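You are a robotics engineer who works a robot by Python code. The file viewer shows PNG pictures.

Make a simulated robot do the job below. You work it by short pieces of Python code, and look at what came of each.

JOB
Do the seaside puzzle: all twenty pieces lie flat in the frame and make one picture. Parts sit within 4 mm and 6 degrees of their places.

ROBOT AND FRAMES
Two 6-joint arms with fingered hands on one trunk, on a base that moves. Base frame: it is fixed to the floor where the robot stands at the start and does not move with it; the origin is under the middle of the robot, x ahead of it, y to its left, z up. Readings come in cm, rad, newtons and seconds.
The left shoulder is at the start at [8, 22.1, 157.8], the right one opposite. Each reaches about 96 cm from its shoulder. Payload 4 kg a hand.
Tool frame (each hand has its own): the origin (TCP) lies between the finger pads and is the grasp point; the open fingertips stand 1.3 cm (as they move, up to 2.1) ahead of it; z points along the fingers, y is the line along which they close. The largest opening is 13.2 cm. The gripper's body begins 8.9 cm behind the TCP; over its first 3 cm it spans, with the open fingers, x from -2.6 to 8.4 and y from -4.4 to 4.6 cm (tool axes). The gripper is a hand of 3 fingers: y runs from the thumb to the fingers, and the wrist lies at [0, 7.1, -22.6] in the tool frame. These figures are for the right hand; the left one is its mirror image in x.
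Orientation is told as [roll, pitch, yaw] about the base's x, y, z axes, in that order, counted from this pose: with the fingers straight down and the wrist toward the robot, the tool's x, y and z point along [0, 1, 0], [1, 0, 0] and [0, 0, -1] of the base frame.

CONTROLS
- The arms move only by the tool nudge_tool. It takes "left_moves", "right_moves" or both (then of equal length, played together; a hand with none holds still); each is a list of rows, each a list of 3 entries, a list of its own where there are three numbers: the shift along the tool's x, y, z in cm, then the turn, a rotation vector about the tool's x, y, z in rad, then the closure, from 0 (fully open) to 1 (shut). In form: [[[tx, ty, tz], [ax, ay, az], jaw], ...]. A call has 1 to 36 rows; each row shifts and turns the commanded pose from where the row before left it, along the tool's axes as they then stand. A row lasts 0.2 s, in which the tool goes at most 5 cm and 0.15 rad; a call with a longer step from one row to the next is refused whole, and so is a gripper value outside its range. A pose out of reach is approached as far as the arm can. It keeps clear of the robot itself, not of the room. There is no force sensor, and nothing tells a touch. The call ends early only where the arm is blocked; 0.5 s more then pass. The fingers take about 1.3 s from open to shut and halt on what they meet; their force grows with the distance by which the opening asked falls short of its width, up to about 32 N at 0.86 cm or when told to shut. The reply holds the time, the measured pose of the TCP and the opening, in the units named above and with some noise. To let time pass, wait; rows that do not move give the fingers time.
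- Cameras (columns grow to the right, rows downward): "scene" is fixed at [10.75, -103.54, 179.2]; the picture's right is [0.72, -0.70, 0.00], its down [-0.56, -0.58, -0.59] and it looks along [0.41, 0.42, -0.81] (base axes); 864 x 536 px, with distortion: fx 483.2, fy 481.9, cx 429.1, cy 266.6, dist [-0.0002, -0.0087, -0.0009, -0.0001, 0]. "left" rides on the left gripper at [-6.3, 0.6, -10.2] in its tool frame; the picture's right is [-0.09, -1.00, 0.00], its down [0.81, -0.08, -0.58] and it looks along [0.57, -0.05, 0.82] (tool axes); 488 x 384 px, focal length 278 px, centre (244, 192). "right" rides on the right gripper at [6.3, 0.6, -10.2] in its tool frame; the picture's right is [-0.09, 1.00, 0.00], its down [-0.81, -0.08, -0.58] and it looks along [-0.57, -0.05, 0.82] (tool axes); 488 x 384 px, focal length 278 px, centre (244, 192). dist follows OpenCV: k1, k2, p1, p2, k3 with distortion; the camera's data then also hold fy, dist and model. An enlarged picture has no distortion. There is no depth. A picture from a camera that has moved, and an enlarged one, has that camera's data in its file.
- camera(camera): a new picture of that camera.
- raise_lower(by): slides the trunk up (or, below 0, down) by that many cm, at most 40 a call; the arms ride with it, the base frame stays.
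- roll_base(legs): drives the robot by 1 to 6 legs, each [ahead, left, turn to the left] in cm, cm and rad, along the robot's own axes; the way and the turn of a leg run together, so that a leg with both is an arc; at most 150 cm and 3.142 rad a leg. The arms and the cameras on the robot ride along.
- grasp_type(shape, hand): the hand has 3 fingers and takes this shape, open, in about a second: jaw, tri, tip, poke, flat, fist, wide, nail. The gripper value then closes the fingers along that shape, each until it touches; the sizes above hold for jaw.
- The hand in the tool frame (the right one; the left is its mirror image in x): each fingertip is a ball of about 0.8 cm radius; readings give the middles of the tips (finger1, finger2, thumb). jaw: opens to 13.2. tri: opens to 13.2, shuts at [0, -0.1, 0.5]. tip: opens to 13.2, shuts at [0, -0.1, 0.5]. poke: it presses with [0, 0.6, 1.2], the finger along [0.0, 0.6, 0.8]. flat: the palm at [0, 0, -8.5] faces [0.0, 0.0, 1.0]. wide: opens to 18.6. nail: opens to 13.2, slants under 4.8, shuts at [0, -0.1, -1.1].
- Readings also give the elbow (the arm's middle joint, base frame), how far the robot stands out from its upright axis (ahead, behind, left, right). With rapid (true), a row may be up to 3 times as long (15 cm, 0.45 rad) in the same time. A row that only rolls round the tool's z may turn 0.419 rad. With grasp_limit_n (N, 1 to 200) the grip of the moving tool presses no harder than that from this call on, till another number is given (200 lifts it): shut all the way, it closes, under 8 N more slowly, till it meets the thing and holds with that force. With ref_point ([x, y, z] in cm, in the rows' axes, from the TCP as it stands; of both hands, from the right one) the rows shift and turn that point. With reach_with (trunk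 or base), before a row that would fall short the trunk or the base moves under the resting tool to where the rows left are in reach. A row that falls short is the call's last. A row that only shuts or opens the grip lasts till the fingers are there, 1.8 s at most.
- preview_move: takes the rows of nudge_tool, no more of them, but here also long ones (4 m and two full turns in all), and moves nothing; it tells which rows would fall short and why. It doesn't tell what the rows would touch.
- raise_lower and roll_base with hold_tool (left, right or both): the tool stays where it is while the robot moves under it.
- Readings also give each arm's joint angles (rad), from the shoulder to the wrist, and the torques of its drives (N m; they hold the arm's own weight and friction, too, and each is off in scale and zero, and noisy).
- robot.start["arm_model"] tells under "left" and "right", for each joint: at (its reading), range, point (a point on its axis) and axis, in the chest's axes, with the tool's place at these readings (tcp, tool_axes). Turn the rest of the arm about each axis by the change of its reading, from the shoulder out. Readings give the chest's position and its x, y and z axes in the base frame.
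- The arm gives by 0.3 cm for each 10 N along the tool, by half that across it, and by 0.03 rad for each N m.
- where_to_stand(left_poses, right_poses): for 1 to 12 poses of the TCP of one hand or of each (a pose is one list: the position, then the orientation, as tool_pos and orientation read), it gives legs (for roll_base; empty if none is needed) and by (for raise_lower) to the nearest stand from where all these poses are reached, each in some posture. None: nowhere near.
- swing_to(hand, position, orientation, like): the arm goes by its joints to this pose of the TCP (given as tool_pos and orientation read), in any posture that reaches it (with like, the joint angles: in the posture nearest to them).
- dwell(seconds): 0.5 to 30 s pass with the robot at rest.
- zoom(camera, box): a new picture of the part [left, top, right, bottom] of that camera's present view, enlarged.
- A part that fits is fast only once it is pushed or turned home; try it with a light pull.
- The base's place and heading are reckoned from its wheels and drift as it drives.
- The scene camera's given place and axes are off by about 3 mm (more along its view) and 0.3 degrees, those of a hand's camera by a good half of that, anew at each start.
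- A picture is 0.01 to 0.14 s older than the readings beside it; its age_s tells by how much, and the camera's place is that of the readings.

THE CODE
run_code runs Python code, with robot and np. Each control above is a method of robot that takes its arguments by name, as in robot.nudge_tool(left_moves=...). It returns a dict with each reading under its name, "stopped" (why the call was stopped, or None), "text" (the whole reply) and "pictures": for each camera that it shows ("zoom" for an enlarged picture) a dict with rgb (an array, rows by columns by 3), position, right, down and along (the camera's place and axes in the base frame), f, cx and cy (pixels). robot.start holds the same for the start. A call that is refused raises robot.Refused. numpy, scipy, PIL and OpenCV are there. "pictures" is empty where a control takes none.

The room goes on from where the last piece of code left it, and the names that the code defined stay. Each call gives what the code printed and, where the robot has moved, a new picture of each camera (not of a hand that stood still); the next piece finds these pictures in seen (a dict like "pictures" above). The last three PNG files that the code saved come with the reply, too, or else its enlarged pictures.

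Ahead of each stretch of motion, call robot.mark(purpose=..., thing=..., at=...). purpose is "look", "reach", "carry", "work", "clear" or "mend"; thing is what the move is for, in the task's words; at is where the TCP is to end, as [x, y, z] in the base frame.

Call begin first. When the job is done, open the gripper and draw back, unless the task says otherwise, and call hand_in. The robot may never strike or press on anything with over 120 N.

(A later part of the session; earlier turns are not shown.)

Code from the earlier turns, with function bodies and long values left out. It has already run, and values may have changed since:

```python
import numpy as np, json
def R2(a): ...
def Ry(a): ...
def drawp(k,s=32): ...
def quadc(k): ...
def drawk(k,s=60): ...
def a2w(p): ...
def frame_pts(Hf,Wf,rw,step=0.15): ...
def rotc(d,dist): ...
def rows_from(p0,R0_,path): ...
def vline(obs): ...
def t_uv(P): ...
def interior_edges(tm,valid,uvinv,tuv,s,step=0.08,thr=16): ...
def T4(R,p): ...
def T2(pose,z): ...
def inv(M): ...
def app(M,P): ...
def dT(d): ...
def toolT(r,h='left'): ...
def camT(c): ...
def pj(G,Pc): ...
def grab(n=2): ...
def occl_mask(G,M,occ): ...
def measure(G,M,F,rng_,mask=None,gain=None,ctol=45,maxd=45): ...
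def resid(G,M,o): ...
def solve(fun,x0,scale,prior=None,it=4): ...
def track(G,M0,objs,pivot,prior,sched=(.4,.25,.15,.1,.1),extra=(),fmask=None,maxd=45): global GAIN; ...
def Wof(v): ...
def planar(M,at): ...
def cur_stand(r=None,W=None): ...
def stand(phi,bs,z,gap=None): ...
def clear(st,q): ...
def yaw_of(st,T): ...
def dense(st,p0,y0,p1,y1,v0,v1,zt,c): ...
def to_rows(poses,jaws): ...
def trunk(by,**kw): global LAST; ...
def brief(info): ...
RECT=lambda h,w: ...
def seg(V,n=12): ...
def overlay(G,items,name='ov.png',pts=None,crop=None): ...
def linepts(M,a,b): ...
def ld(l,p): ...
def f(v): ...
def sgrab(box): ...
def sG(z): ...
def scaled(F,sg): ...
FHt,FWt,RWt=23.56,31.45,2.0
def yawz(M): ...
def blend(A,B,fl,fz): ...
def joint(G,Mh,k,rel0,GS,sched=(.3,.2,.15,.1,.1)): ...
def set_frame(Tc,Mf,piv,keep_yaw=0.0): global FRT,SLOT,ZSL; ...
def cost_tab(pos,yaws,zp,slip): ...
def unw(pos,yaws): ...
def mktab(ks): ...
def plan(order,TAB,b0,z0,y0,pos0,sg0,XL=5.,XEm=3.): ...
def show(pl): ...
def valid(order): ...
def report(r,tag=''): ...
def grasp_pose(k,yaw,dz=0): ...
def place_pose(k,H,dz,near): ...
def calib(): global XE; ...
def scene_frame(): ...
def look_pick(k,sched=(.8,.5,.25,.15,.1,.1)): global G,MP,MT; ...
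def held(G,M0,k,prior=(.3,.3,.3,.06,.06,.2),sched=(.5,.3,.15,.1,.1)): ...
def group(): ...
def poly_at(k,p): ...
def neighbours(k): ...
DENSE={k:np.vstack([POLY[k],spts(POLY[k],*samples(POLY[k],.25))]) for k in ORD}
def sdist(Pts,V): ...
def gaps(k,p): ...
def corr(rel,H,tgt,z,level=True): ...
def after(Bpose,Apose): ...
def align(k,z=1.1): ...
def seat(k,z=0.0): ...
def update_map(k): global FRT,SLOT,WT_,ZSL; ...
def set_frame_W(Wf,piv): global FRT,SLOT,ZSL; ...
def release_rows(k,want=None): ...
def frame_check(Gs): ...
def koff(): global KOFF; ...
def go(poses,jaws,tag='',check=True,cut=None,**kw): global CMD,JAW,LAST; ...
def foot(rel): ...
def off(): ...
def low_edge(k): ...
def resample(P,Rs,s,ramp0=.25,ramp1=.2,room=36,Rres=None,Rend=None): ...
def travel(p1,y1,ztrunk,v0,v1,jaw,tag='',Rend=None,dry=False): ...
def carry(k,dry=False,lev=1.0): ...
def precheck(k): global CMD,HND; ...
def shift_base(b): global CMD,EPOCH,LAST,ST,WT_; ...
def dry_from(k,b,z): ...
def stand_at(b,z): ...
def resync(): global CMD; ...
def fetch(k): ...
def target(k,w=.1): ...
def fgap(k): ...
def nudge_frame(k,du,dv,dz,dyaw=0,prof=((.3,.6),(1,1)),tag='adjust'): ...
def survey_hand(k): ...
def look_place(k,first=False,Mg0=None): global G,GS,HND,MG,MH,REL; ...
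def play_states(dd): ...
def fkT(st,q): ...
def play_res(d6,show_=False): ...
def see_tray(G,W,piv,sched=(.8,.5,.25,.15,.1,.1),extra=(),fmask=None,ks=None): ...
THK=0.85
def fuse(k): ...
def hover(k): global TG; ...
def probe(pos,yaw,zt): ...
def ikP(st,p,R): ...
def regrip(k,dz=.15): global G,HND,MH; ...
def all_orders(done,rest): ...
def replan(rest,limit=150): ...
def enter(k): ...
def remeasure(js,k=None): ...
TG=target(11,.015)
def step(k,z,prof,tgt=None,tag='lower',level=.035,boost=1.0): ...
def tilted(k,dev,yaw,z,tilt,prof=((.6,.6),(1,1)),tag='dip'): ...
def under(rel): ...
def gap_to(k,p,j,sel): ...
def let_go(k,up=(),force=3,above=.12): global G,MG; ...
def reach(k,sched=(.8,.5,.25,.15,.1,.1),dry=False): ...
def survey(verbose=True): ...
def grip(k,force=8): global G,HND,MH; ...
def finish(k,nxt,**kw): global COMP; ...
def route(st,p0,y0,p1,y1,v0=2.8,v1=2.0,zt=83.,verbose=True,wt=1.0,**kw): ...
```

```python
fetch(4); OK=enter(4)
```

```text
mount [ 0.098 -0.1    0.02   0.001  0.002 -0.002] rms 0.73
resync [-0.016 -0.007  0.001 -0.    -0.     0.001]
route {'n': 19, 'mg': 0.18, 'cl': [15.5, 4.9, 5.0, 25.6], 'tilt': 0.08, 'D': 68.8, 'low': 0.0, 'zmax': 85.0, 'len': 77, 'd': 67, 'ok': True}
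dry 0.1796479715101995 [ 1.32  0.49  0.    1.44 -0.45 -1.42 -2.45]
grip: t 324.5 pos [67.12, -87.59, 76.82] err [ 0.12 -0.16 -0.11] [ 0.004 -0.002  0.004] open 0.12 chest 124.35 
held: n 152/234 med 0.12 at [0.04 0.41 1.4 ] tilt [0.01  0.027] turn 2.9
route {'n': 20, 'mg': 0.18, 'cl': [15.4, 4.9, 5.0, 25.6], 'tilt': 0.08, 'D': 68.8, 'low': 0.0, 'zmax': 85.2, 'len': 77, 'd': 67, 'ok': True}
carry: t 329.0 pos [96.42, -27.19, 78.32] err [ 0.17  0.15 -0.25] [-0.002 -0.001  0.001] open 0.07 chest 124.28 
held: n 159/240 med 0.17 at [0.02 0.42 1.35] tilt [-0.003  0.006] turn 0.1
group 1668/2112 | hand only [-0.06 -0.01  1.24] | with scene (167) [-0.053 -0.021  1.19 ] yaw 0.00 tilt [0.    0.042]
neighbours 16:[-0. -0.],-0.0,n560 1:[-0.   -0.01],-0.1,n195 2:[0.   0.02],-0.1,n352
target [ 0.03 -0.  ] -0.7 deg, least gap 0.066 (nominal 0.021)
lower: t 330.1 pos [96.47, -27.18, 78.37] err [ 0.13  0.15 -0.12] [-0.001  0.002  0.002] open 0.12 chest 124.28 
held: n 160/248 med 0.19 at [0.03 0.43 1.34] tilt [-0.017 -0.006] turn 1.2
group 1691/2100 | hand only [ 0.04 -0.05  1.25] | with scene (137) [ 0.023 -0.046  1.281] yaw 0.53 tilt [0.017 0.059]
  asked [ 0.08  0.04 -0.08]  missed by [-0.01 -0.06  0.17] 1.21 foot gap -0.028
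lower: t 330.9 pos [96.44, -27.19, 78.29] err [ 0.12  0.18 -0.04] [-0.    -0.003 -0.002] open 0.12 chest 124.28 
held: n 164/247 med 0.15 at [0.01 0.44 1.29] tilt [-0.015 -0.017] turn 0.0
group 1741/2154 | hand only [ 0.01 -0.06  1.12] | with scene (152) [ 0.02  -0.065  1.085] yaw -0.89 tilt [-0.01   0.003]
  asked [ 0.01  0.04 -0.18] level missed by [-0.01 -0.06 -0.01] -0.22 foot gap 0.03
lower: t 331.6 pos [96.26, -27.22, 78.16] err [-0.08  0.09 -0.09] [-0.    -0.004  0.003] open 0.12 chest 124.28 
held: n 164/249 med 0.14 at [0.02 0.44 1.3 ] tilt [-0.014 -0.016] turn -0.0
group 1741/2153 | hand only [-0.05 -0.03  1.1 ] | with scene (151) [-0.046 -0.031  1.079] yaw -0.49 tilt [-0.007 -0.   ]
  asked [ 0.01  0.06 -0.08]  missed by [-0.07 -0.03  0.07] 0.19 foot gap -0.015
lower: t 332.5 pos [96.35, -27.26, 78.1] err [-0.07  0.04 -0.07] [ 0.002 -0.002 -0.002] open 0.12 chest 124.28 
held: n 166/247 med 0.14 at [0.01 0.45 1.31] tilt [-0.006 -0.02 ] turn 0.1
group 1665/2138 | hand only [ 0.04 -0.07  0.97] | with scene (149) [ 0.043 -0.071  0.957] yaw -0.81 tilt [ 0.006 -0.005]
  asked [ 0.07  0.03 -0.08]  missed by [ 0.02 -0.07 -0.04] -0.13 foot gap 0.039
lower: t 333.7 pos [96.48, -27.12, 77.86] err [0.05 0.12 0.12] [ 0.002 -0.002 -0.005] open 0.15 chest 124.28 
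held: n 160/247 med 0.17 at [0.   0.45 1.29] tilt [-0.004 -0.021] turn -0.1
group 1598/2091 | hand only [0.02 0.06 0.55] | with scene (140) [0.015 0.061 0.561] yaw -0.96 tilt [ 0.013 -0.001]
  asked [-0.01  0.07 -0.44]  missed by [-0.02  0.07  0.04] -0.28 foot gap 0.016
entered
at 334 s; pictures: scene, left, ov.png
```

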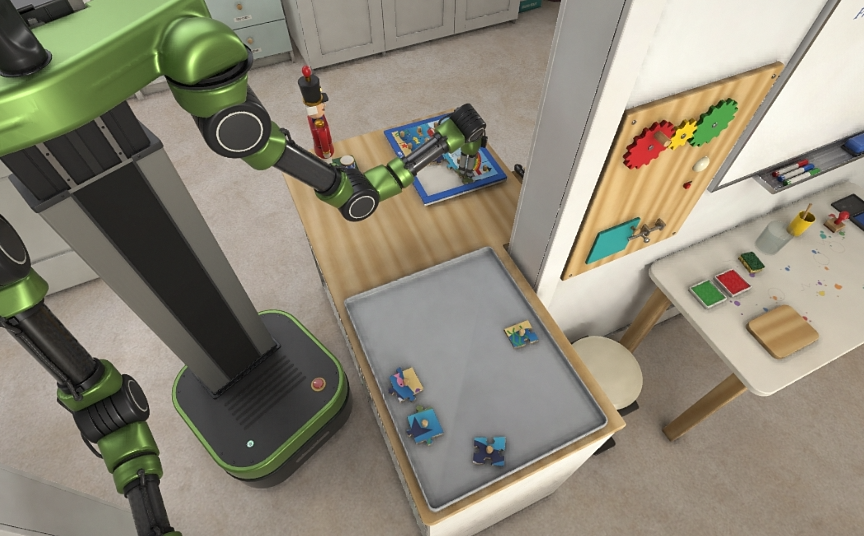

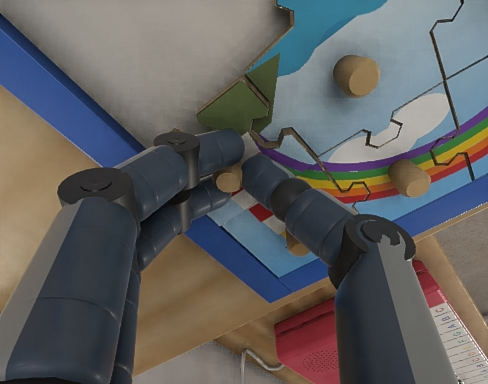

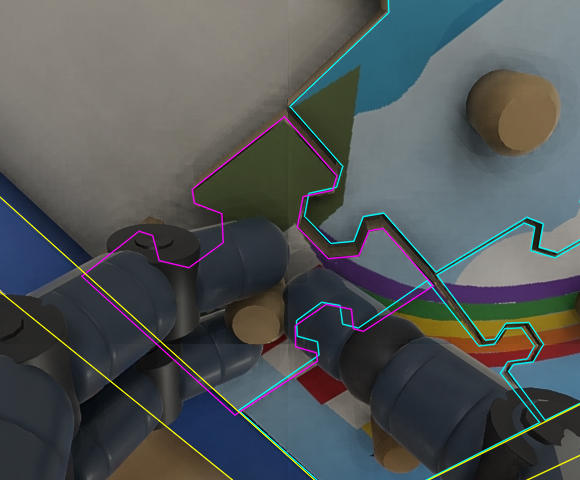

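```python
finish(4,15)
```

```text
mount [ 0.092 -0.108  0.034  0.001  0.002 -0.002] rms 0.74
resync [ 0.008  0.017 -0.032 -0.    -0.     0.001]
let go: t 335.8 pos [96.31, -27.18, 77.87] err [-0.    0.15  0.05] [ 0.002 -0.002 -0.005] open 3.15 chest 124.28 
released at [ 0.04 -0.08  0.09] -0.0 tilt [-0.001  0.005] n 344 slip in tool axes [ 0.08 -0.09]
route {'n': 22, 'mg': 0.21, 'cl': [15.2, 5.0, 5.0, 25.8], 'tilt': 0.04, 'D': 66.7, 'low': 0.0, 'zmax': 84.8, 'len': 88, 'd': 81, 'ok': True}
hover: t 341.4 pos [44.05, -89.67, 79.47] err [ 0.09 -0.02 -0.03] [ 0.001 -0.001  0.002] open 3.1 chest 124.31 
tray [0.24 0.18 0.07] 366 / 468
piece [-0.001 -0.001 -0.001 -0.    -0.     0.001] 344 knob in tool [-0.23 -0.04  4.19]
survey 20:(+0.03,+0.08,+0.4) 14:(-0.01,+0.05,+0.6) 8:(+0.08,+0.08,+0.1) 17:(+0.02,+0.07,+0.4) 10:(+0.06,+0.07,+0.1) 5:(-0.02,+0.01,-0.0) 13:(+0.02,+0.00,+0.3) 7:(+0.06,+0.07,+0.2) 16:(+0.06,+0.01,-0.4) 12:(-0.03,+0.05,+0.3) 11:(-0.01,-0.04,+0.1) 6:(+0.04,-0.01,+0.9) 1:(+0.06,-0.04,+0.6) 2:(+0.07,+0.00,-0.4) 9:(+0.02,-0.06,+0.3) 4:(+0.06,-0.12,+0.3)
at 341 s; pictures: scene, left, ov.png
```

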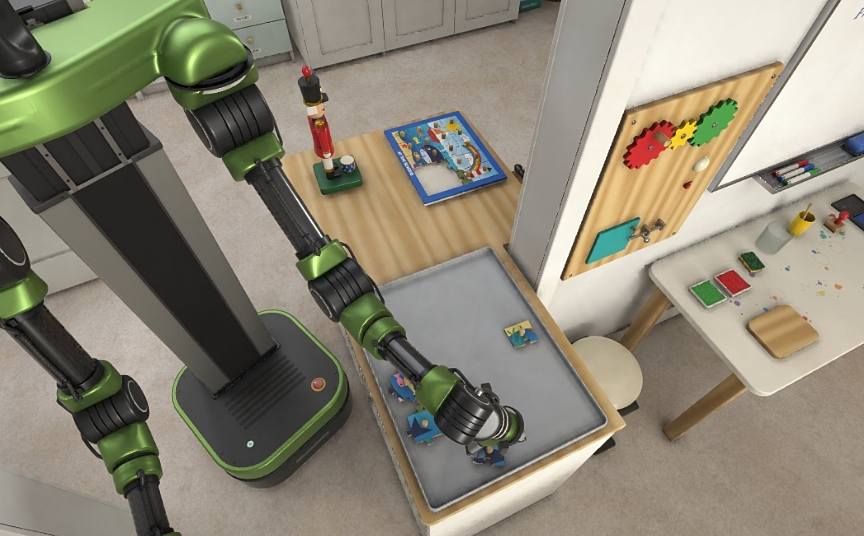

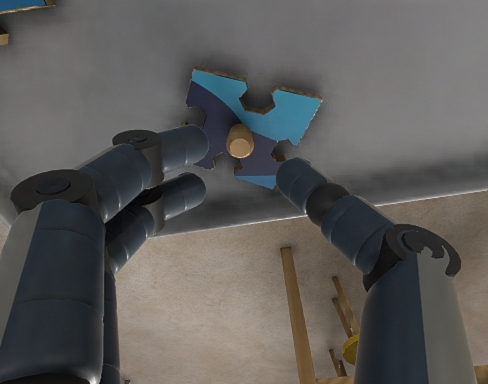

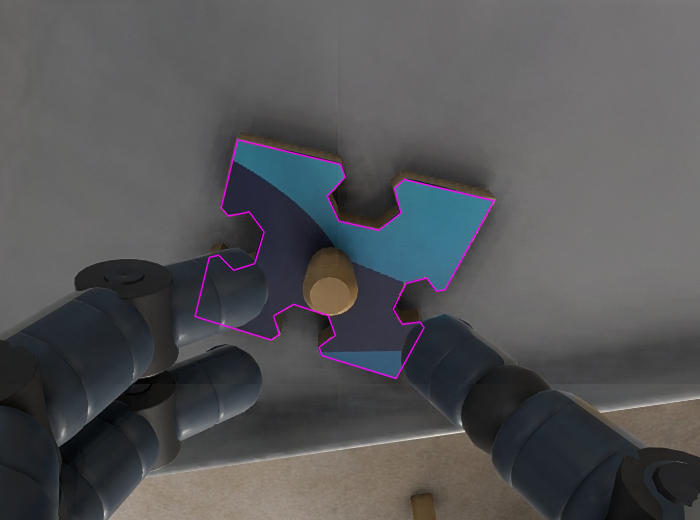

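```python
fetch(15); OK=enter(15)
```

```text
mount [ 0.093 -0.106  0.041  0.001  0.002 -0.002] rms 0.76
resync [-0.007  0.003  0.008 -0.    -0.     0.   ]
route {'n': 41, 'mg': 0.1, 'cl': [8.0, 5.0, 15.5, 21.4], 'tilt': 0.44, 'D': 70.3, 'low': -0.0, 'zmax': 89.0, 'len': 99, 'd': 85, 'ok': True}
dry 0.09531383006084337 [ 1.64  0.55  0.    0.99  0.66 -1.72  1.33]
grip: t 344.2 pos [44.33, -89.63, 76.92] err [ 0.08 -0.02 -0.05] [ 0.001 -0.     0.002] open 0.43 chest 124.31 
held: n 195/201 med 0.12 at [0.09 0.29 1.47] tilt [0.041 0.015] turn 4.9
route {'n': 41, 'mg': 0.1, 'cl': [7.8, 4.9, 15.5, 21.5], 'tilt': 0.4, 'D': 70.3, 'low': -0.0, 'zmax': 89.0, 'len': 99, 'd': 85, 'ok': True}
trunk: t 346.3 pos [44.36, -89.53, 88.89] err [ 0.11  0.08 -0.02] [ 0.001 -0.     0.002] open 0.35 chest 136.11 
carry: t 351.6 pos [89.26, -37.07, 83.7] err [-0.01 -0.02  0.13] [-0.002  0.001 -0.   ] open 0.3 chest 136.27 
carry: t 356.3 pos [92.49, -20.19, 78.45] err [ 0.04  0.01 -0.17] [-0.001 -0.002 -0.   ] open 0.41 chest 136.21 
held: n 192/200 med 0.11 at [0.09 0.26 1.47] tilt [0.027 0.041] turn 2.8
group 1943/2827 | hand only [-0.04  0.04  1.21] | with scene (272) [-0.056  0.036  1.186] yaw 2.90 tilt [0.013 0.012]
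neighbours 7:[-0.01 -0.01],0.0,n230 6:[-0.  0.],-0.1,n330 2:[ 0. -0.],0.0,n288 4:[-0.    0.01],-0.3,n262
target [ 0.06 -0.01] 0.1 deg, least gap 0.097 (nominal 0.053)
lower: t 357.3 pos [92.52, -20.26, 78.47] err [-0.02  0.02 -0.07] [ 0.    -0.002  0.005] open 0.41 chest 136.21 
held: n 194/202 med 0.11 at [0.1  0.26 1.48] tilt [0.028 0.047] turn -0.0
group 1847/2752 | hand only [0.11 0.03 1.25] | with scene (280) [0.098 0.021 1.224] yaw 0.32 tilt [0.014 0.013]
  asked [ 0.12 -0.04 -0.08]  missed by [0.03 0.03 0.12] 0.22 foot gap 0.073
lower: t 358.5 pos [92.55, -20.3, 77.87] err [ 0.05 -0.01  0.03] [ 0.001  0.001 -0.001] open 0.41 chest 136.21 
held: n 194/202 med 0.10 at [0.1  0.25 1.48] tilt [0.022 0.057] turn 0.3
group 1601/2596 | hand only [0.09 0.08 0.54] | with scene (272) [0.087 0.079 0.535] yaw 0.04 tilt [0.021 0.019]
  asked [-0.03 -0.03 -0.7 ]  missed by [0.02 0.08 0.01] -0.06 foot gap 0.018
entered
at 358 s; pictures: scene, right, left, ov.png
```

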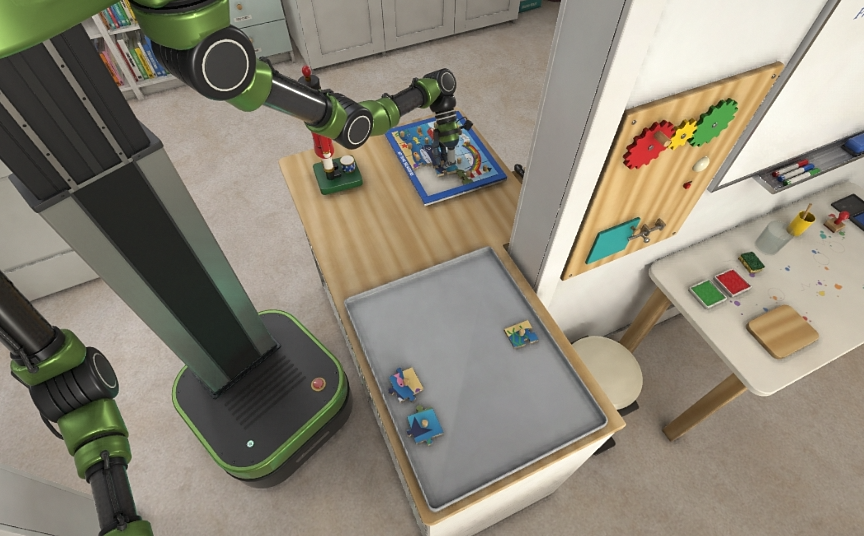

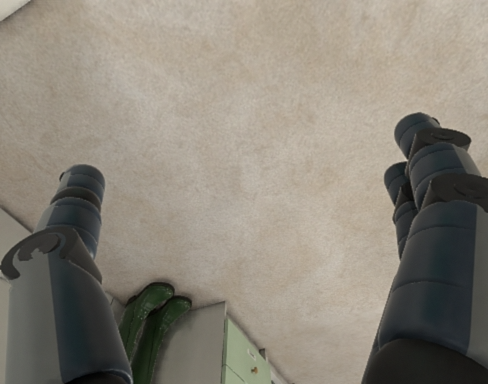

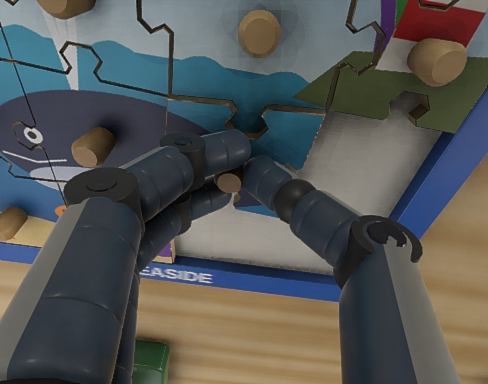

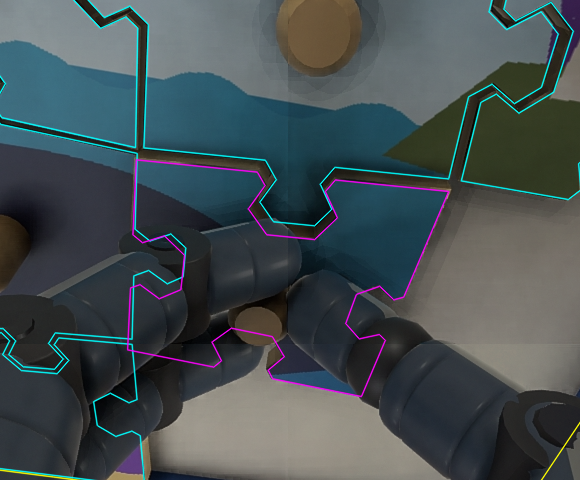

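```python
finish(15,19)
```

```text
mount [ 0.101 -0.096  0.013  0.     0.002 -0.002] rms 0.75
resync [ 0.014  0.014 -0.001 -0.    -0.001  0.   ]
let go: t 360.4 pos [92.51, -20.11, 77.98] err [ 0.1   0.12 -0.03] [-0.    -0.    -0.004] open 2.92 chest 136.21 
released at [-0.04  0.03  0.07] -0.6 tilt [ 0.002 -0.003] n 321 slip in tool axes [ 0.02 -0.05]
route {'n': 21, 'mg': 0.1, 'cl': [7.7, 8.3, 14.7, 17.8], 'tilt': 0.07, 'D': 67.9, 'low': -0.0, 'zmax': 82.7, 'len': 85, 'd': 79, 'ok': True}
hover: t 365.6 pos [36.96, -76.47, 79.38] err [ 0.02  0.06 -0.15] [ 0.002 -0.002  0.002] open 2.92 chest 136.15 
tray [ 0.15  0.08 -0.  ] 911 / 1141
piece [-0.001 -0.003 -0.    -0.    -0.    -0.001] 447 knob in tool [-0.09  0.26  4.1 ]
survey 20:(+0.03,+0.08,+0.4) 14:(-0.01,+0.05,+0.6) 8:(+0.08,+0.08,+0.1) 17:(+0.02,+0.07,+0.4) 10:(+0.06,+0.07,+0.1) 5:(-0.02,+0.02,-0.0) 13:(+0.02,+0.04,+0.5) 7:(+0.06,+0.07,+0.2) 16:(+0.06,+0.01,-0.4) 12:(-0.03,+0.05,+0.3) 11:(-0.01,-0.03,+0.1) 6:(+0.06,+0.07,-0.0) 1:(+0.06,-0.04,+0.6) 2:(+0.06,+0.00,-0.3) 9:(+0.02,-0.04,+0.4) 4:(+0.06,-0.12,+0.2) 15:(-0.06,+0.02,-0.6)
at 366 s; pictures: scene, left, ov.png
```

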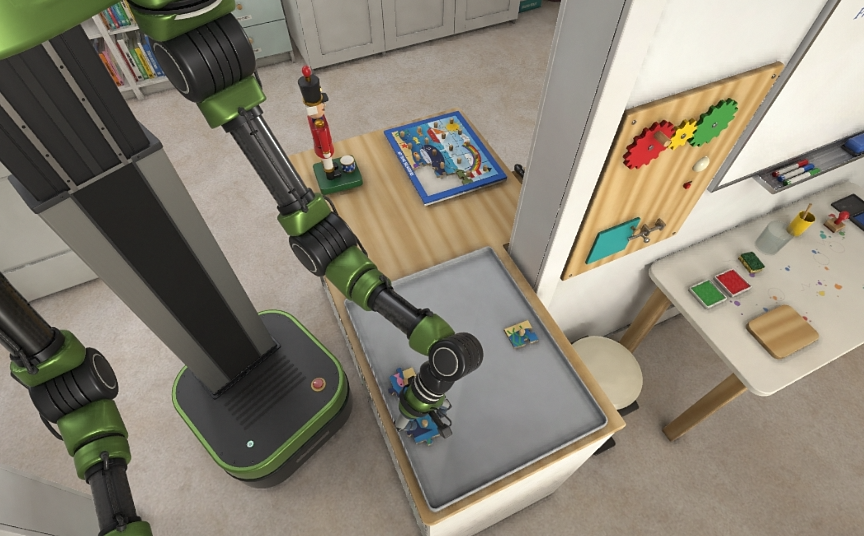

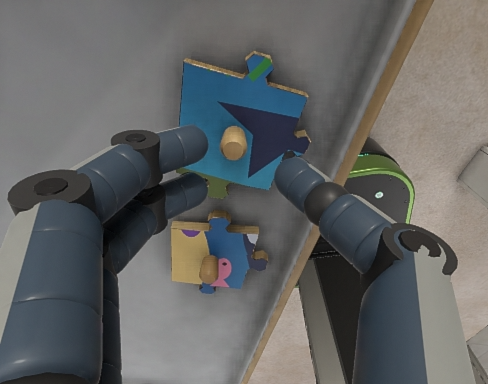

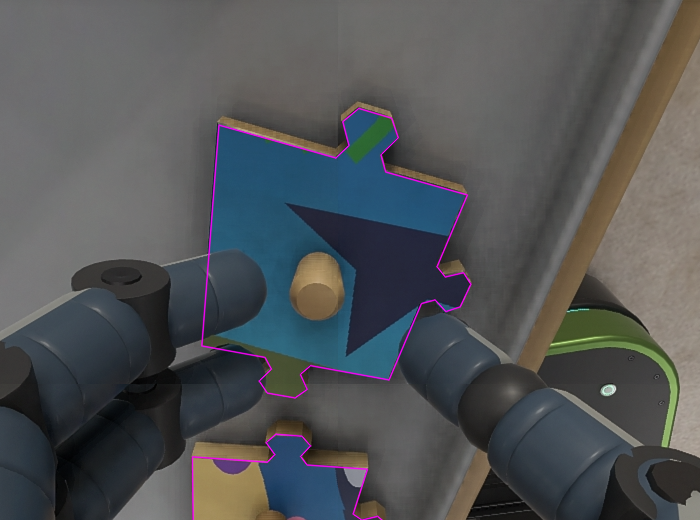

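```python
fetch(19)
print(gaps(19,TG))
if gaps(19,TG).min()>=.06: OK=enter(19)
```

```text
mount [ 0.111 -0.112  0.026  0.     0.002 -0.002] rms 0.75
resync [ 0.009  0.012 -0.008  0.    -0.    -0.   ]
route {'n': 23, 'mg': 0.1, 'cl': [16.3, 9.7, 14.6, 7.0], 'tilt': 0.69, 'D': 66.2, 'low': -0.0, 'zmax': 84.0, 'len': 82, 'd': 74, 'ok': True}
dry 0.09679648362091453 [ 1.29  0.41  0.    1.22 -0.68 -1.6  -1.63]
grip: t 368.1 pos [36.96, -76.57, 77.01] err [-0.04  0.01 -0.03] [ 0.002 -0.002  0.002] open 0.48 chest 136.15 
held: n 275/305 med 0.12 at [-0.1   0.35  1.57] tilt [-0.015  0.029] turn -3.2
route {'n': 23, 'mg': 0.1, 'cl': [16.1, 9.7, 14.6, 7.1], 'tilt': 0.69, 'D': 66.2, 'low': -0.0, 'zmax': 84.0, 'len': 82, 'd': 74, 'ok': True}
carry: t 373.9 pos [90.78, -25.19, 78.68] err [ 0.24  0.27 -0.05] [ 0.005 -0.001  0.001] open 0.16 chest 136.21 
held: n 291/306 med 0.08 at [-0.07  0.54  1.54] tilt [-0.05   0.029] turn 0.2
group 3120/4060 | hand only [ 0.26 -0.17  1.28] | with scene (387) [ 0.278 -0.17   1.237] yaw 0.36 tilt [-0.043 -0.008]
neighbours 2:[ 0.   -0.01],0.0,n185 4:[0. 0.],-0.0,n205 15:[0.   0.01],-0.0,n221
target [-0.06 -0.06] -0.4 deg, least gap 0.038 (nominal -0.003)
[5.85281253 3.37104699 3.11408604 3.41452646 3.09107083 2.20327042
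 1.89385177 2.212046   1.96815483 0.06831373 0.11519563 2.95970983
 3.21372673 2.9633591  3.27003223 4.07027596 4.32964836 4.01857622
 4.22711684 5.93268941 6.20536604 6.51506592 6.97042467 7.27913258
 7.2132456  6.85829445 6.44947352 6.10078076 5.65272353 5.39252509
 5.13232665 4.8721282  4.61192976 4.35173132 4.09153288 3.83133444
 3.571136   3.24256652 3.26430625 3.25279865 2.83412584 2.46021542
 2.0485611  2.05294888 2.09010042 1.77246065 1.52105186 1.26964307
 1.01823428 0.76682549 0.5154167  0.26400791 0.06979726 0.0717066
 0.07361594 0.07552529 0.07743463 0.07934397 0.08125331 0.08316265
 0.08507199 0.08698133 0.08889067 0.09080001 0.09270935 0.09461869
 0.09652803 0.09843737 0.10034672 0.10225606 0.1041654  0.10607474
 0.10798408 0.10989342 0.11180276 0.1137121  0.3202912  0.59077154
 0.86125188 1.13173222 1.40221256 1.6726929  1.94317324 2.21365358
 2.48413392 2.75461426 3.08671828 3.08854292 3.11669567 3.50502087
 3.83528733 4.19996216 4.17411229 4.12284653 4.42320022 4.67565619
 4.92811216 5.18056812 5.43302409 5.68548006 5.90381431 5.92006637
 6.13547181 6.34406304 6.31999187 6.29592071 6.27184954 6.24777838
 6.22370721 6.36021598 6.74274529 7.12477862 7.25950804 7.23287014
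 7.03577002 6.65388398 6.27512714 6.08270732 6.05917161 6.03563591
 6.0121002  5.9885645  5.96502879 5.94149309 5.91795738 5.89442168
 5.87088597 0.30907852 2.71731412 2.62969975 2.04571301 2.0704738
 2.88648377 3.33366478 3.32041037 3.74810763 5.38337428 8.83244988
 7.0595492  7.26078433 7.80948393 8.01849328 7.50685192 7.04354097
 6.90264984 6.49177405 5.11186301 3.57732354 3.18555473 3.06624808
 2.6571845  2.12828071 2.25707571 2.76188786 2.94723546 0.47588289
 0.71870383 0.97059356 1.22597493 1.48304524 1.74105652 1.99964458
 2.25861131 2.51783988 2.68069717 2.33638845 2.04173197 2.30117187
 2.6455573  3.10730147 3.31327673 3.53333513 3.90548879 4.11251094
 4.32424553 4.54003328 4.75932293 4.98165202 5.20663123 5.47089054
 5.5916646  5.72105921 5.8585032  6.00344375 6.15535131 6.31372302
 6.411353   6.50366411 6.60436084 6.71306586 6.82939677 6.9529708
 7.08340889 7.22033903 7.36339907 7.5122388  7.6665216  7.82592556
 7.99014419 8.15888676 8.33187842 8.50886    8.68958773 8.68545457
 8.49531098 8.30965835 8.12880439 7.95307646 7.78282181 7.61840738
 7.46021932 7.30866192 7.16415603 7.15774864 7.53511292 7.91126707
 7.89657693 7.66619286 7.27517404 6.96802947 6.69702219 6.34843128
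 6.16819177 5.9932125  5.8239676  5.66097143 5.50477908 5.35598582
 5.21522501 4.94094047 4.72055677 4.50524507 4.29576809 4.09302177
 3.89805648 3.71209845 3.38134235 3.11626047 2.86129856 2.48894895
 2.27410882 2.18352028 2.50947581 2.85439326 2.74913874 2.49097965
 2.23282056 1.97466147 1.71650238 1.45844724 1.20156798 0.94709727
 0.69767558 0.46156207 8.55683359 7.0071779  7.14525515 7.72732313
 7.87845008 7.44575115 6.95457383 6.65884078 6.21408036 5.36015407
 3.34943047 3.0924164  3.21724496 2.69183926 2.03936581 1.90233328
 2.16103896 1.90688954 0.30907852 2.67528261 2.87312018 2.29987465
 2.12828071 2.84139657 3.37235626 3.50244287 3.97680326 6.01090865
 6.99370434 7.39448006 7.77498295 8.19644004 8.43374292 8.1966978
 7.65787661 7.42722172 0.22909759 0.25364142 0.16454143 0.04268813
 0.1823303  0.24044759 0.09833369 0.24248034 0.29389279 0.28937465
 6.49466956 6.34589997 6.67174252 7.17183267 7.5090372  7.46032836
 7.0762619  6.6210258  6.25416121 6.15197926 4.14146406 3.94112684
 4.2573163  4.08423415 3.38702358 3.04297562 3.21663339 2.98046763
 0.22681615 0.22973099 0.23264582 0.23556065 0.23847549 0.24139032
 0.24430515 0.24721999 0.25013482 0.16198088 0.03930151 0.17942604
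 0.25822215 0.26241083 0.24335184 0.10172031 0.2450409  0.27028421
 0.27310058 0.27591694 0.27873331 0.28154968 0.28436605 0.28718242
 0.48573487 0.7384555  0.99117613 1.24389676 1.49661739 1.74933802
 2.00205864 2.25477927 2.5074999  2.76022053 3.01294116 3.26566179
 3.51838242 3.77110305 4.02382368 4.27654431 4.52926494 4.78198557
 5.03470619 5.28742682 5.54014745 5.79286808 6.04558871 6.29830934
 6.48267341 6.46685288 6.45103235 6.43521182 6.41939129 6.40357076
 6.38802661 6.38046929 6.38441998 6.37639075 6.50742276 6.92084378
 7.33869345 7.49339041 7.47407296 7.26829513 6.84864385 6.43759351
 6.2426922  6.22792592 6.21315964 6.19839337 6.18362709 6.16886081
 6.15483597 6.14918779 5.948371   5.68115339 5.41393604 5.14671901
 4.87950233 4.61228608 4.34507033 4.03770695 4.09449296 4.16636909
 3.87525003 3.5932665  3.21272326 3.12081346 3.09450054 2.77983794
 2.51857472 2.25731447 1.99605836 1.73480826 1.47356735 1.2123416
 0.95114347 0.69000435 0.42903199 5.21757566 4.35098878 4.09439649
 3.70573876 3.11261552 3.00343878 3.52477654 3.99522455 4.2310161
 4.86136981 0.29307673 0.24581257 0.10265276 0.2463917  0.28321251
 0.25752535 0.17678003 0.03776706 0.16162    0.22506797 1.81853496
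 2.01284187 1.75618686 1.81329265 2.6001941  3.26630445 3.25611181
 3.41076306 0.21309919 2.68493991 2.96892365 2.79869619 3.24967061
 4.07096521 4.25806018 3.86307398 4.08774103 5.98767982 6.50099047
 3.65185951 3.43587615 3.78250279 3.60316621 2.85283904 2.45698336
 2.63310628 2.38239544 0.21953217 0.25393404 0.23868538 0.15078263
 0.21074397 0.12924502 0.04234199 0.11932911 0.20706099 0.4077823
 0.66578909 0.92504584 1.18473225 1.44461662 1.70460841 1.96466499
 2.22476362 2.48489111 2.8212487  2.86917824 3.02147272 3.48400777
 3.83021171 4.1574854  4.05410758 3.97041848 4.28343791 4.53485345
 4.78627213 5.03769349 5.28911714 5.54054278 5.79197013 5.99053933
 6.00367693 6.02498325 6.04684152 6.06869979 6.09055806 6.11241633
 6.1342746  6.15613287 6.17799114 6.19984941 6.22170768 6.24361195
 6.27148896 6.30937344 6.3311432  6.33699462 6.35290196 6.37471557
 6.39657384 6.41843211 6.44029038 6.46214865 6.48400692 6.29556202
 6.02464268 5.75372334 5.482804   5.21188466 4.94096532 4.67004598
 4.39912664 4.1282073  3.85728796 3.54132392 3.60287367 3.68660777
 3.38038028 3.07046715 2.65211966 2.53168334 2.50379291 2.1859938
 1.93312809 1.68026237 1.42739666 1.17453095 0.92166523 0.66879952
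 0.4159338  0.2187273  0.21767098 0.21661465 0.21555833 0.21450201
 0.21344569 0.21238937 0.23259245 0.15178063 0.23205342 0.20988278
 0.20871382 0.12841372 0.04134399 0.1185482  0.20620183 0.20516901
 0.20413618 0.20310336 0.20207053 0.20103771 0.20000489 0.19897206
 0.19793924 0.19690641 5.90213223 3.83492442 3.51936946 3.42788846
 2.76378039 1.89211926 2.09812192 2.68674189 2.55153403 0.19644133
 0.1184396  0.04079273 0.12760127 0.20787463 0.24736627 0.24314626
 0.15205252 0.21213788 0.23072933 2.67787312 2.72708111 2.10970753
 2.12627725 3.0996991  3.69418018 3.67500357 3.96434417 5.97014827
 5.52583775 5.29306546 4.83271169 4.31076892 4.32752979 4.84585709
 5.30925607 5.54082666]
at 374 s; pictures: scene, left, ov.png
```

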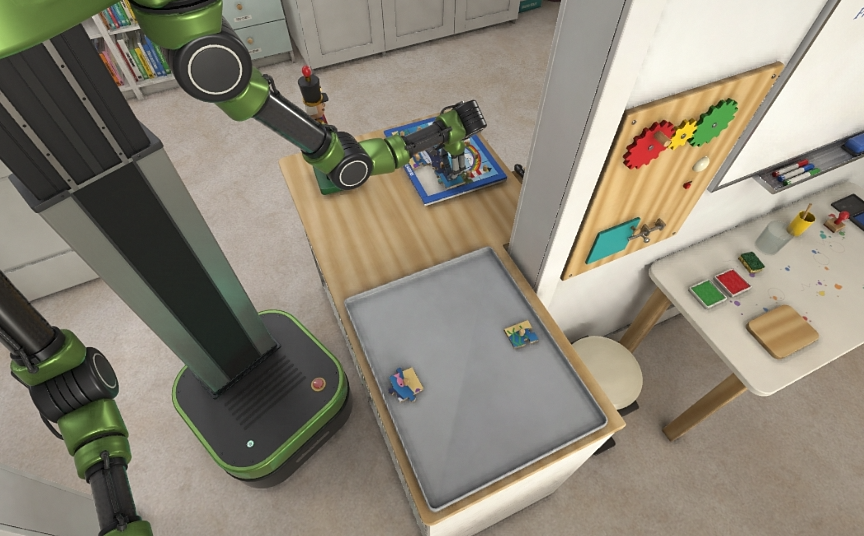

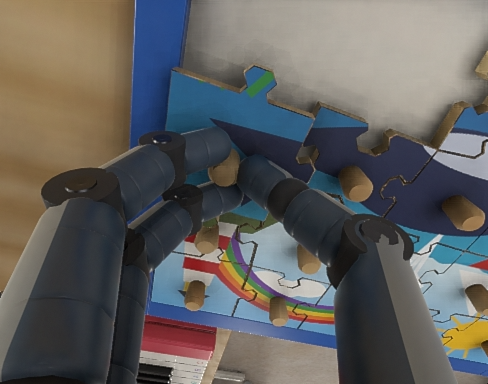

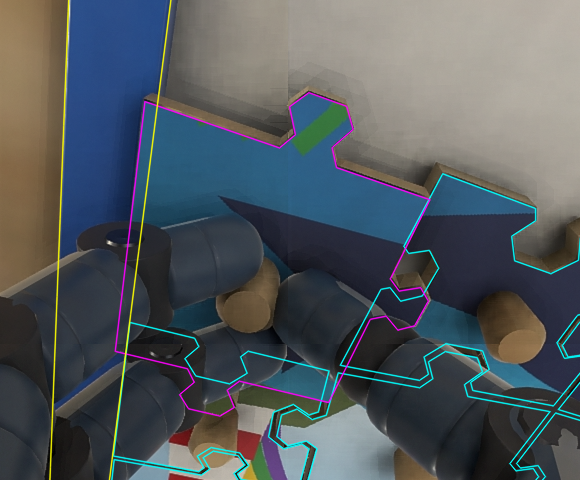

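```python
k=19
tilted(k,np.array([-.04,.01]),-.006,1.33,(-.02,.07))
sel15=lambda P:P[:,1]>2.0; sel4=lambda P:P[:,0]>2.5
print('gap to 15',gap_to(k,under(REL),15,sel15),'gap to 4',gap_to(k,under(REL),4,sel4), 'left tab underside',REL[2,3]-THK+REL[2,:2]@[-.2,4.1],'far tab',REL[2,3]-THK+REL[2,:2]@[3.9,.3])
```

```text
dip: t 374.7 pos [90.47, -24.91, 78.89] err [0.09 0.13 0.12] [-0.003 -0.001 -0.   ] open 0.16 chest 136.21 
held: n 288/305 med 0.08 at [-0.07  0.54  1.52] tilt [-0.051  0.027] turn -0.1
group 3137/4007 | hand only [-0.2  -0.14  1.51] | with scene (389) [-0.177 -0.137  1.442] yaw -0.45 tilt [-0.024  0.074]
  underside at [-0.16 -0.19] wanted [-0.04  0.01] z 1.44
gap to 15 0.003647675025100568 gap to 4 -0.06891673537180659 left tab underside 0.28531344462428976 far tab 0.665326645983177
at 375 s; pictures: scene, left, ov.png
```

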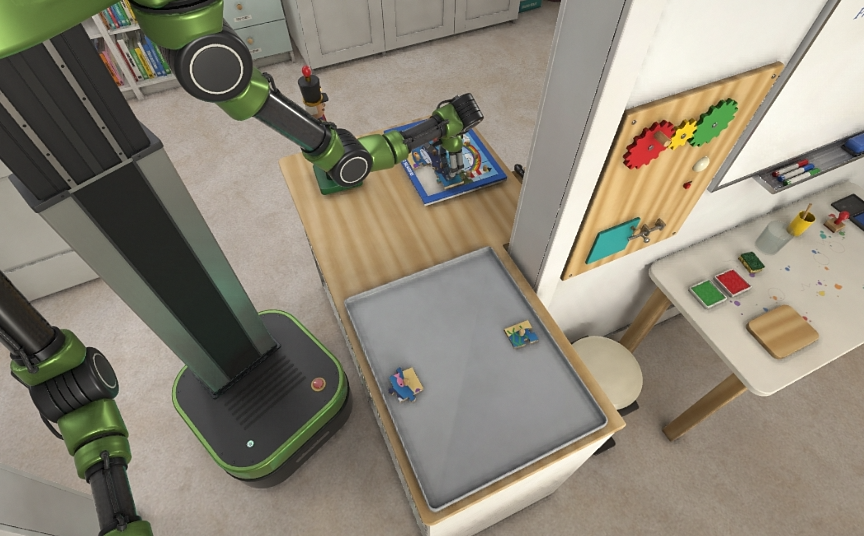

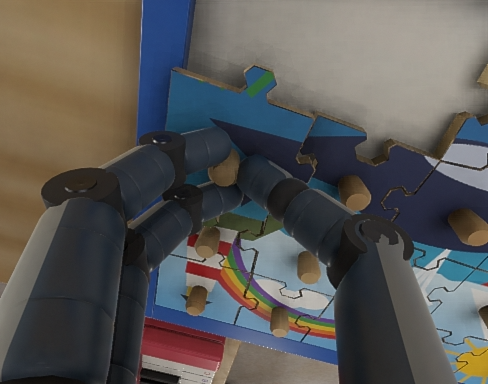

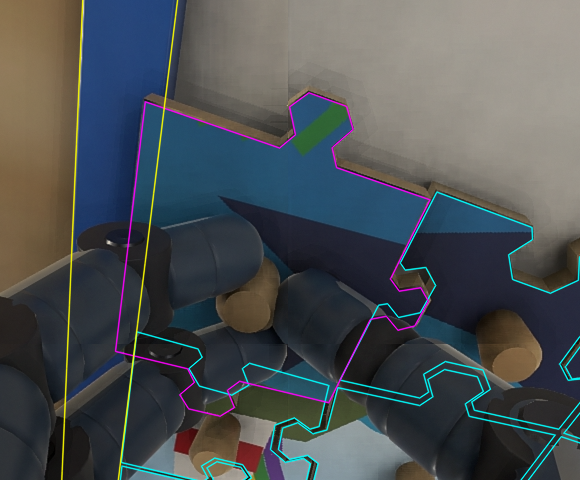

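```python
def st19():
    print('gap to 15',gap_to(k,under(REL),15,sel15).round(3),'gap to 4',gap_to(k,under(REL),4,sel4).round(3),'rail',(FWt/2-np.abs((DENSE[k]@R2(yawz(REL)).T+under(REL)[:2])[:,1]).max()).round(3), 'left tab underside',(REL[2,3]-THK+REL[2,:2]@[-.2,4.1]).round(2),'far tab',(REL[2,3]-THK+REL[2,:2]@[3.9,.3]).round(2))
tilted(k,np.array([-.04,.01]),-.006,1.30,None); st19()
if gap_to(k,under(REL),15,sel15)>.06:
    tilted(k,np.array([-.04,.0]),-.006,0.93,None,prof=((1,.4),(1,1))); st19()
```

```text
dip: t 375.3 pos [90.63, -24.97, 78.68] err [ 0.08 -0.08  0.05] [-0.    -0.001 -0.005] open 0.16 chest 136.21 
held: n 288/306 med 0.07 at [-0.07  0.54  1.53] tilt [-0.051  0.028] turn -0.1
group 3038/3929 | hand only [-0.12 -0.05  1.36] | with scene (393) [-0.1   -0.045  1.302] yaw -0.46 tilt [-0.023  0.073]
  underside at [-0.08 -0.09] wanted [-0.04  0.01] z 1.3
gap to 15 0.037 gap to 4 0.05 rail 0.027 left tab underside 0.15 far tab 0.52
at 375 s; pictures: scene, ov.png
```

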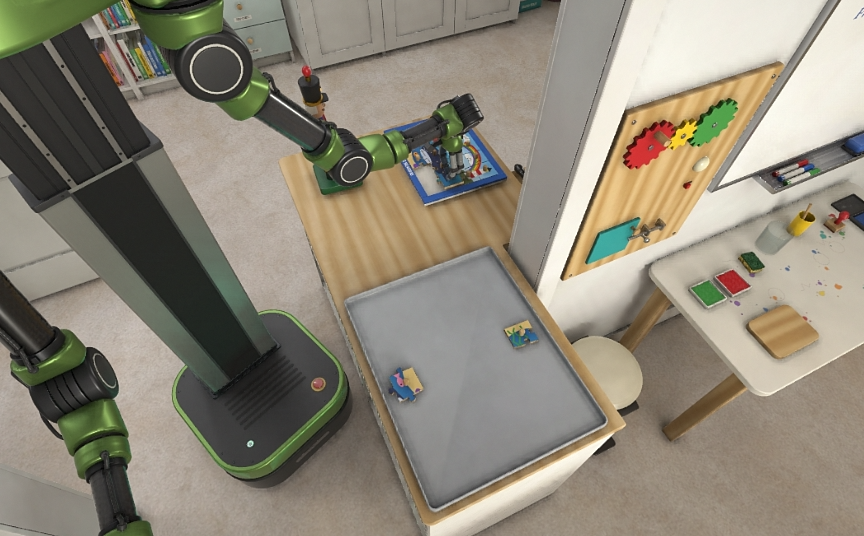

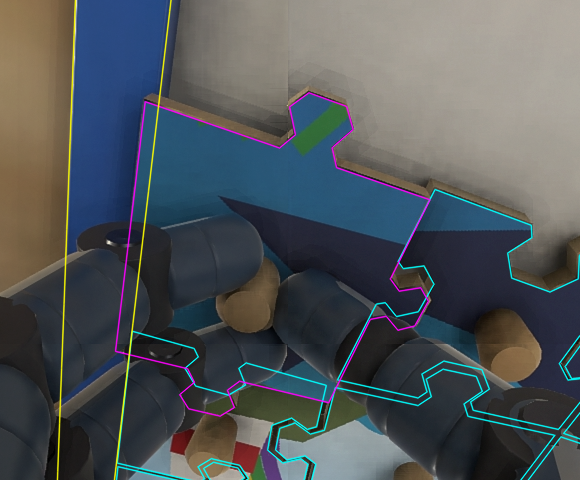

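```python
tilted(k,np.array([-.04,-.01]),-.006,0.95,None,prof=((1,.25),(1,1))); st19()
```

```text
dip: t 376.0 pos [90.59, -24.71, 78.21] err [-0.02  0.11 -0.07] [ 0.001 -0.001  0.005] open 0.16 chest 136.21 
held: n 287/304 med 0.07 at [-0.06  0.54  1.53] tilt [-0.056  0.026] turn -0.1
group 2888/3812 | hand only [-0.04  0.06  0.93] | with scene (384) [-0.018  0.064  0.858] yaw 0.06 tilt [-0.029  0.073]
  underside at [0.   0.01] wanted [-0.04 -0.01] z 0.86
gap to 15 0.055 gap to 4 -0.018 rail 0.158 left tab underside -0.3 far tab 0.1
at 376 s; pictures: scene, left, ov.png
```

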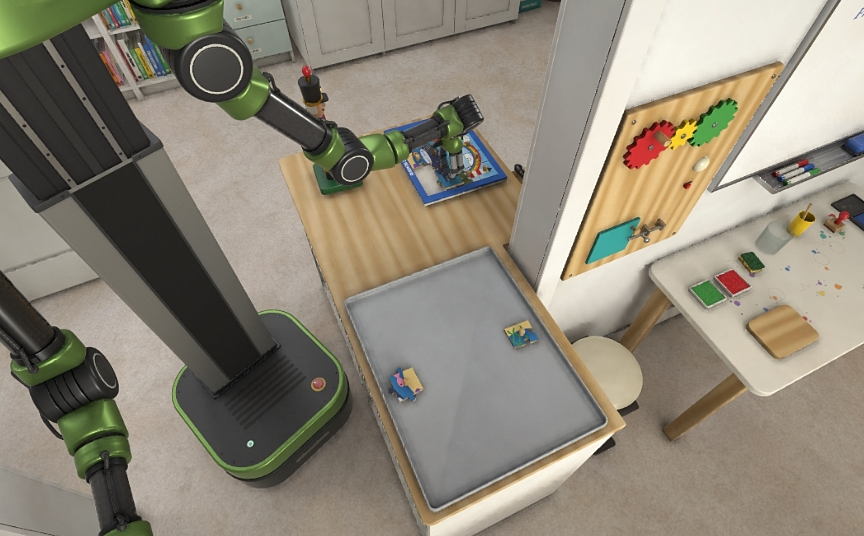

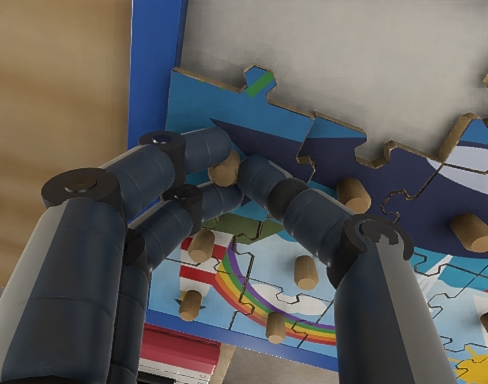

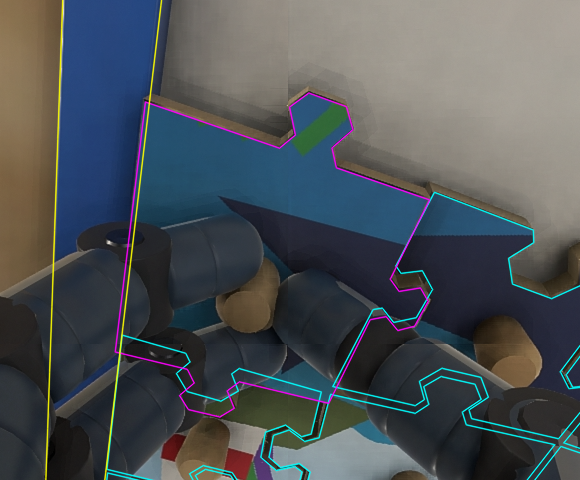

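```python
tilted(k,np.array([.06,-.055]),-.003,0.87,None,prof=((1,1),)); st19()
rail=FWt/2-np.abs((DENSE[k]@R2(yawz(REL)).T+under(REL)[:2])[:,1]).max()
if gap_to(k,under(REL),4,sel4)>.04 and rail>.035:
    tilted(k,np.array([.06,-.055]),-.003,0.50,None,prof=((1,.45),(1,1))); st19()
```

```text
dip: t 376.5 pos [90.56, -25.08, 78.32] err [-0.09 -0.18  0.03] [-0.002  0.001 -0.003] open 0.16 chest 136.21 
held: n 291/306 med 0.08 at [-0.07  0.54  1.54] tilt [-0.053  0.03 ] turn 0.1
group 2760/3814 | hand only [ 0.01 -0.09  0.89] | with scene (391) [ 0.014 -0.088  0.822] yaw -0.30 tilt [-0.023  0.07 ]
  underside at [ 0.03 -0.14] wanted [ 0.06 -0.06] z 0.82
gap to 15 -0.071 gap to 4 0.085 rail -0.005 left tab underside -0.32 far tab 0.04
at 376 s; pictures: scene, ov.png
```

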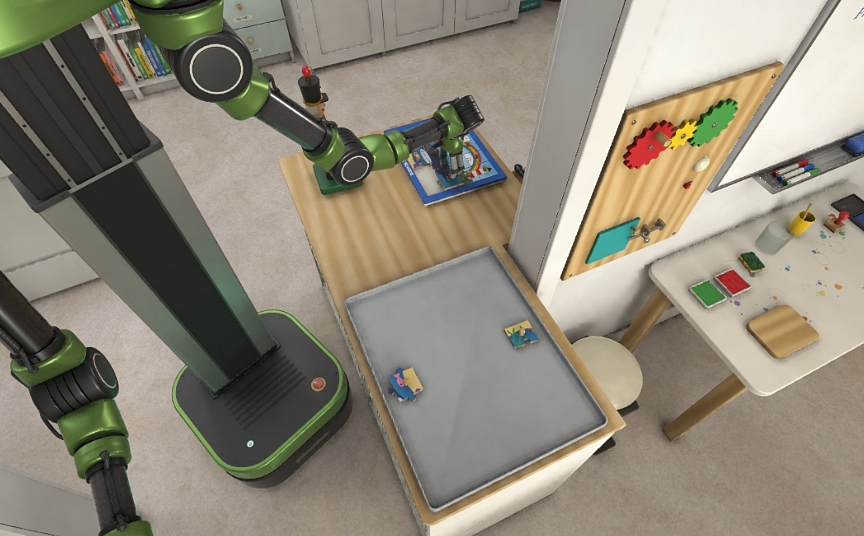

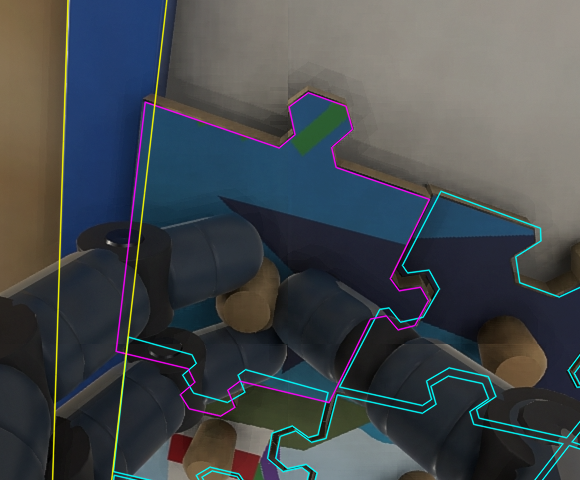

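```python
tilted(k,np.array([.05,-.05]),-.003,0.50,None,prof=((.85,.2),(1,.5),(1,1))); st19()
```

```text
dip: t 377.3 pos [90.75, -24.92, 78.03] err [ 0.06 -0.09  0.06] [-0.002  0.001 -0.006] open 0.16 chest 136.21 
held: n 288/305 med 0.09 at [-0.07  0.54  1.53] tilt [-0.053  0.03 ] turn -0.2
group 2692/3767 | hand only [0.   0.02 0.77] | with scene (393) [0.02  0.024 0.709] yaw -0.39 tilt [-0.023  0.071]
  underside at [ 0.04 -0.02] wanted [ 0.05 -0.05] z 0.71
gap to 15 -0.015 gap to 4 0.058 rail 0.101 left tab underside -0.43 far tab -0.07
at 377 s; pictures: scene, ov.png
```

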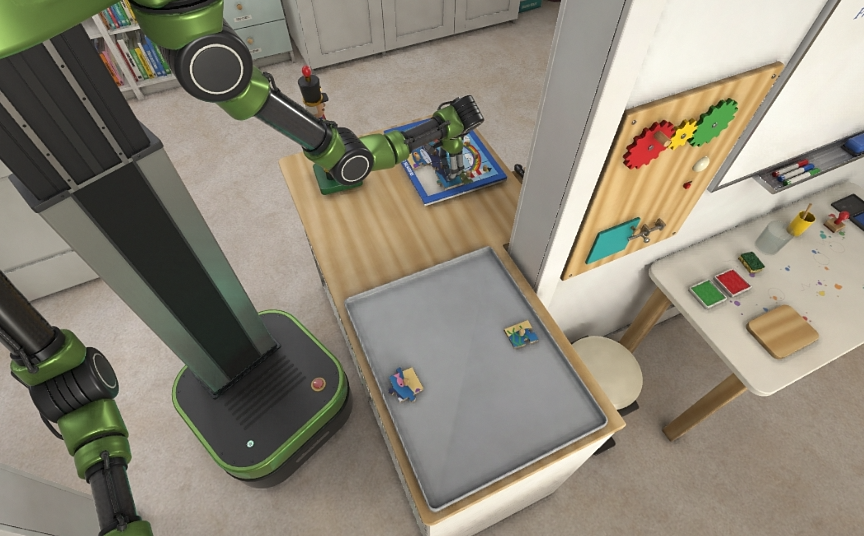

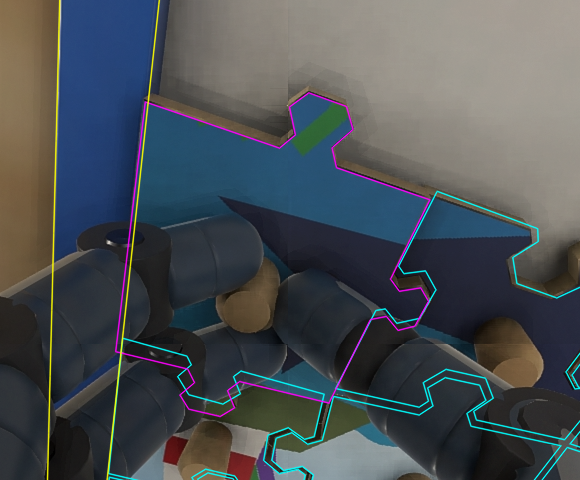

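```python
tilted(k,np.array([.02,-.05]),0.,0.30,(-.01,.02),prof=((0,.4),(.4,.75),(1,1))); st19()
RM=remeasure([15,4,2,6],k)
```

```text
dip: t 378.4 pos [90.61, -24.97, 77.73] err [-0.05 -0.01  0.14] [-0.001  0.002 -0.   ] open 0.16 chest 136.21 
held: n 288/306 med 0.10 at [-0.05  0.54  1.54] tilt [-0.062  0.03 ] turn -0.4
group 2708/3866 | hand only [-0.07 -0.04  0.3 ] | with scene (394) [-0.042 -0.032  0.231] yaw -0.20 tilt [-0.017  0.021]
  underside at [-0.03 -0.05] wanted [ 0.02 -0.05] z 0.23
gap to 15 0.036 gap to 4 0.033 rail 0.09 left tab underside -0.71 far tab -0.56
15 [ 0.01 -0.03] -0.1 201 / 245 sd [0.009 0.014 0.004]
4 [ 0.07 -0.06] -0.3 267 / 333 sd [0.016 0.01  0.005]
2 [ 0.06 -0.01] -0.2 244 / 331 sd [0.014 0.012 0.004]
6 [0.05 0.07] 0.1 211 / 294 sd [0.011 0.013 0.004]
at 378 s; pictures: scene, left, ov.png
```

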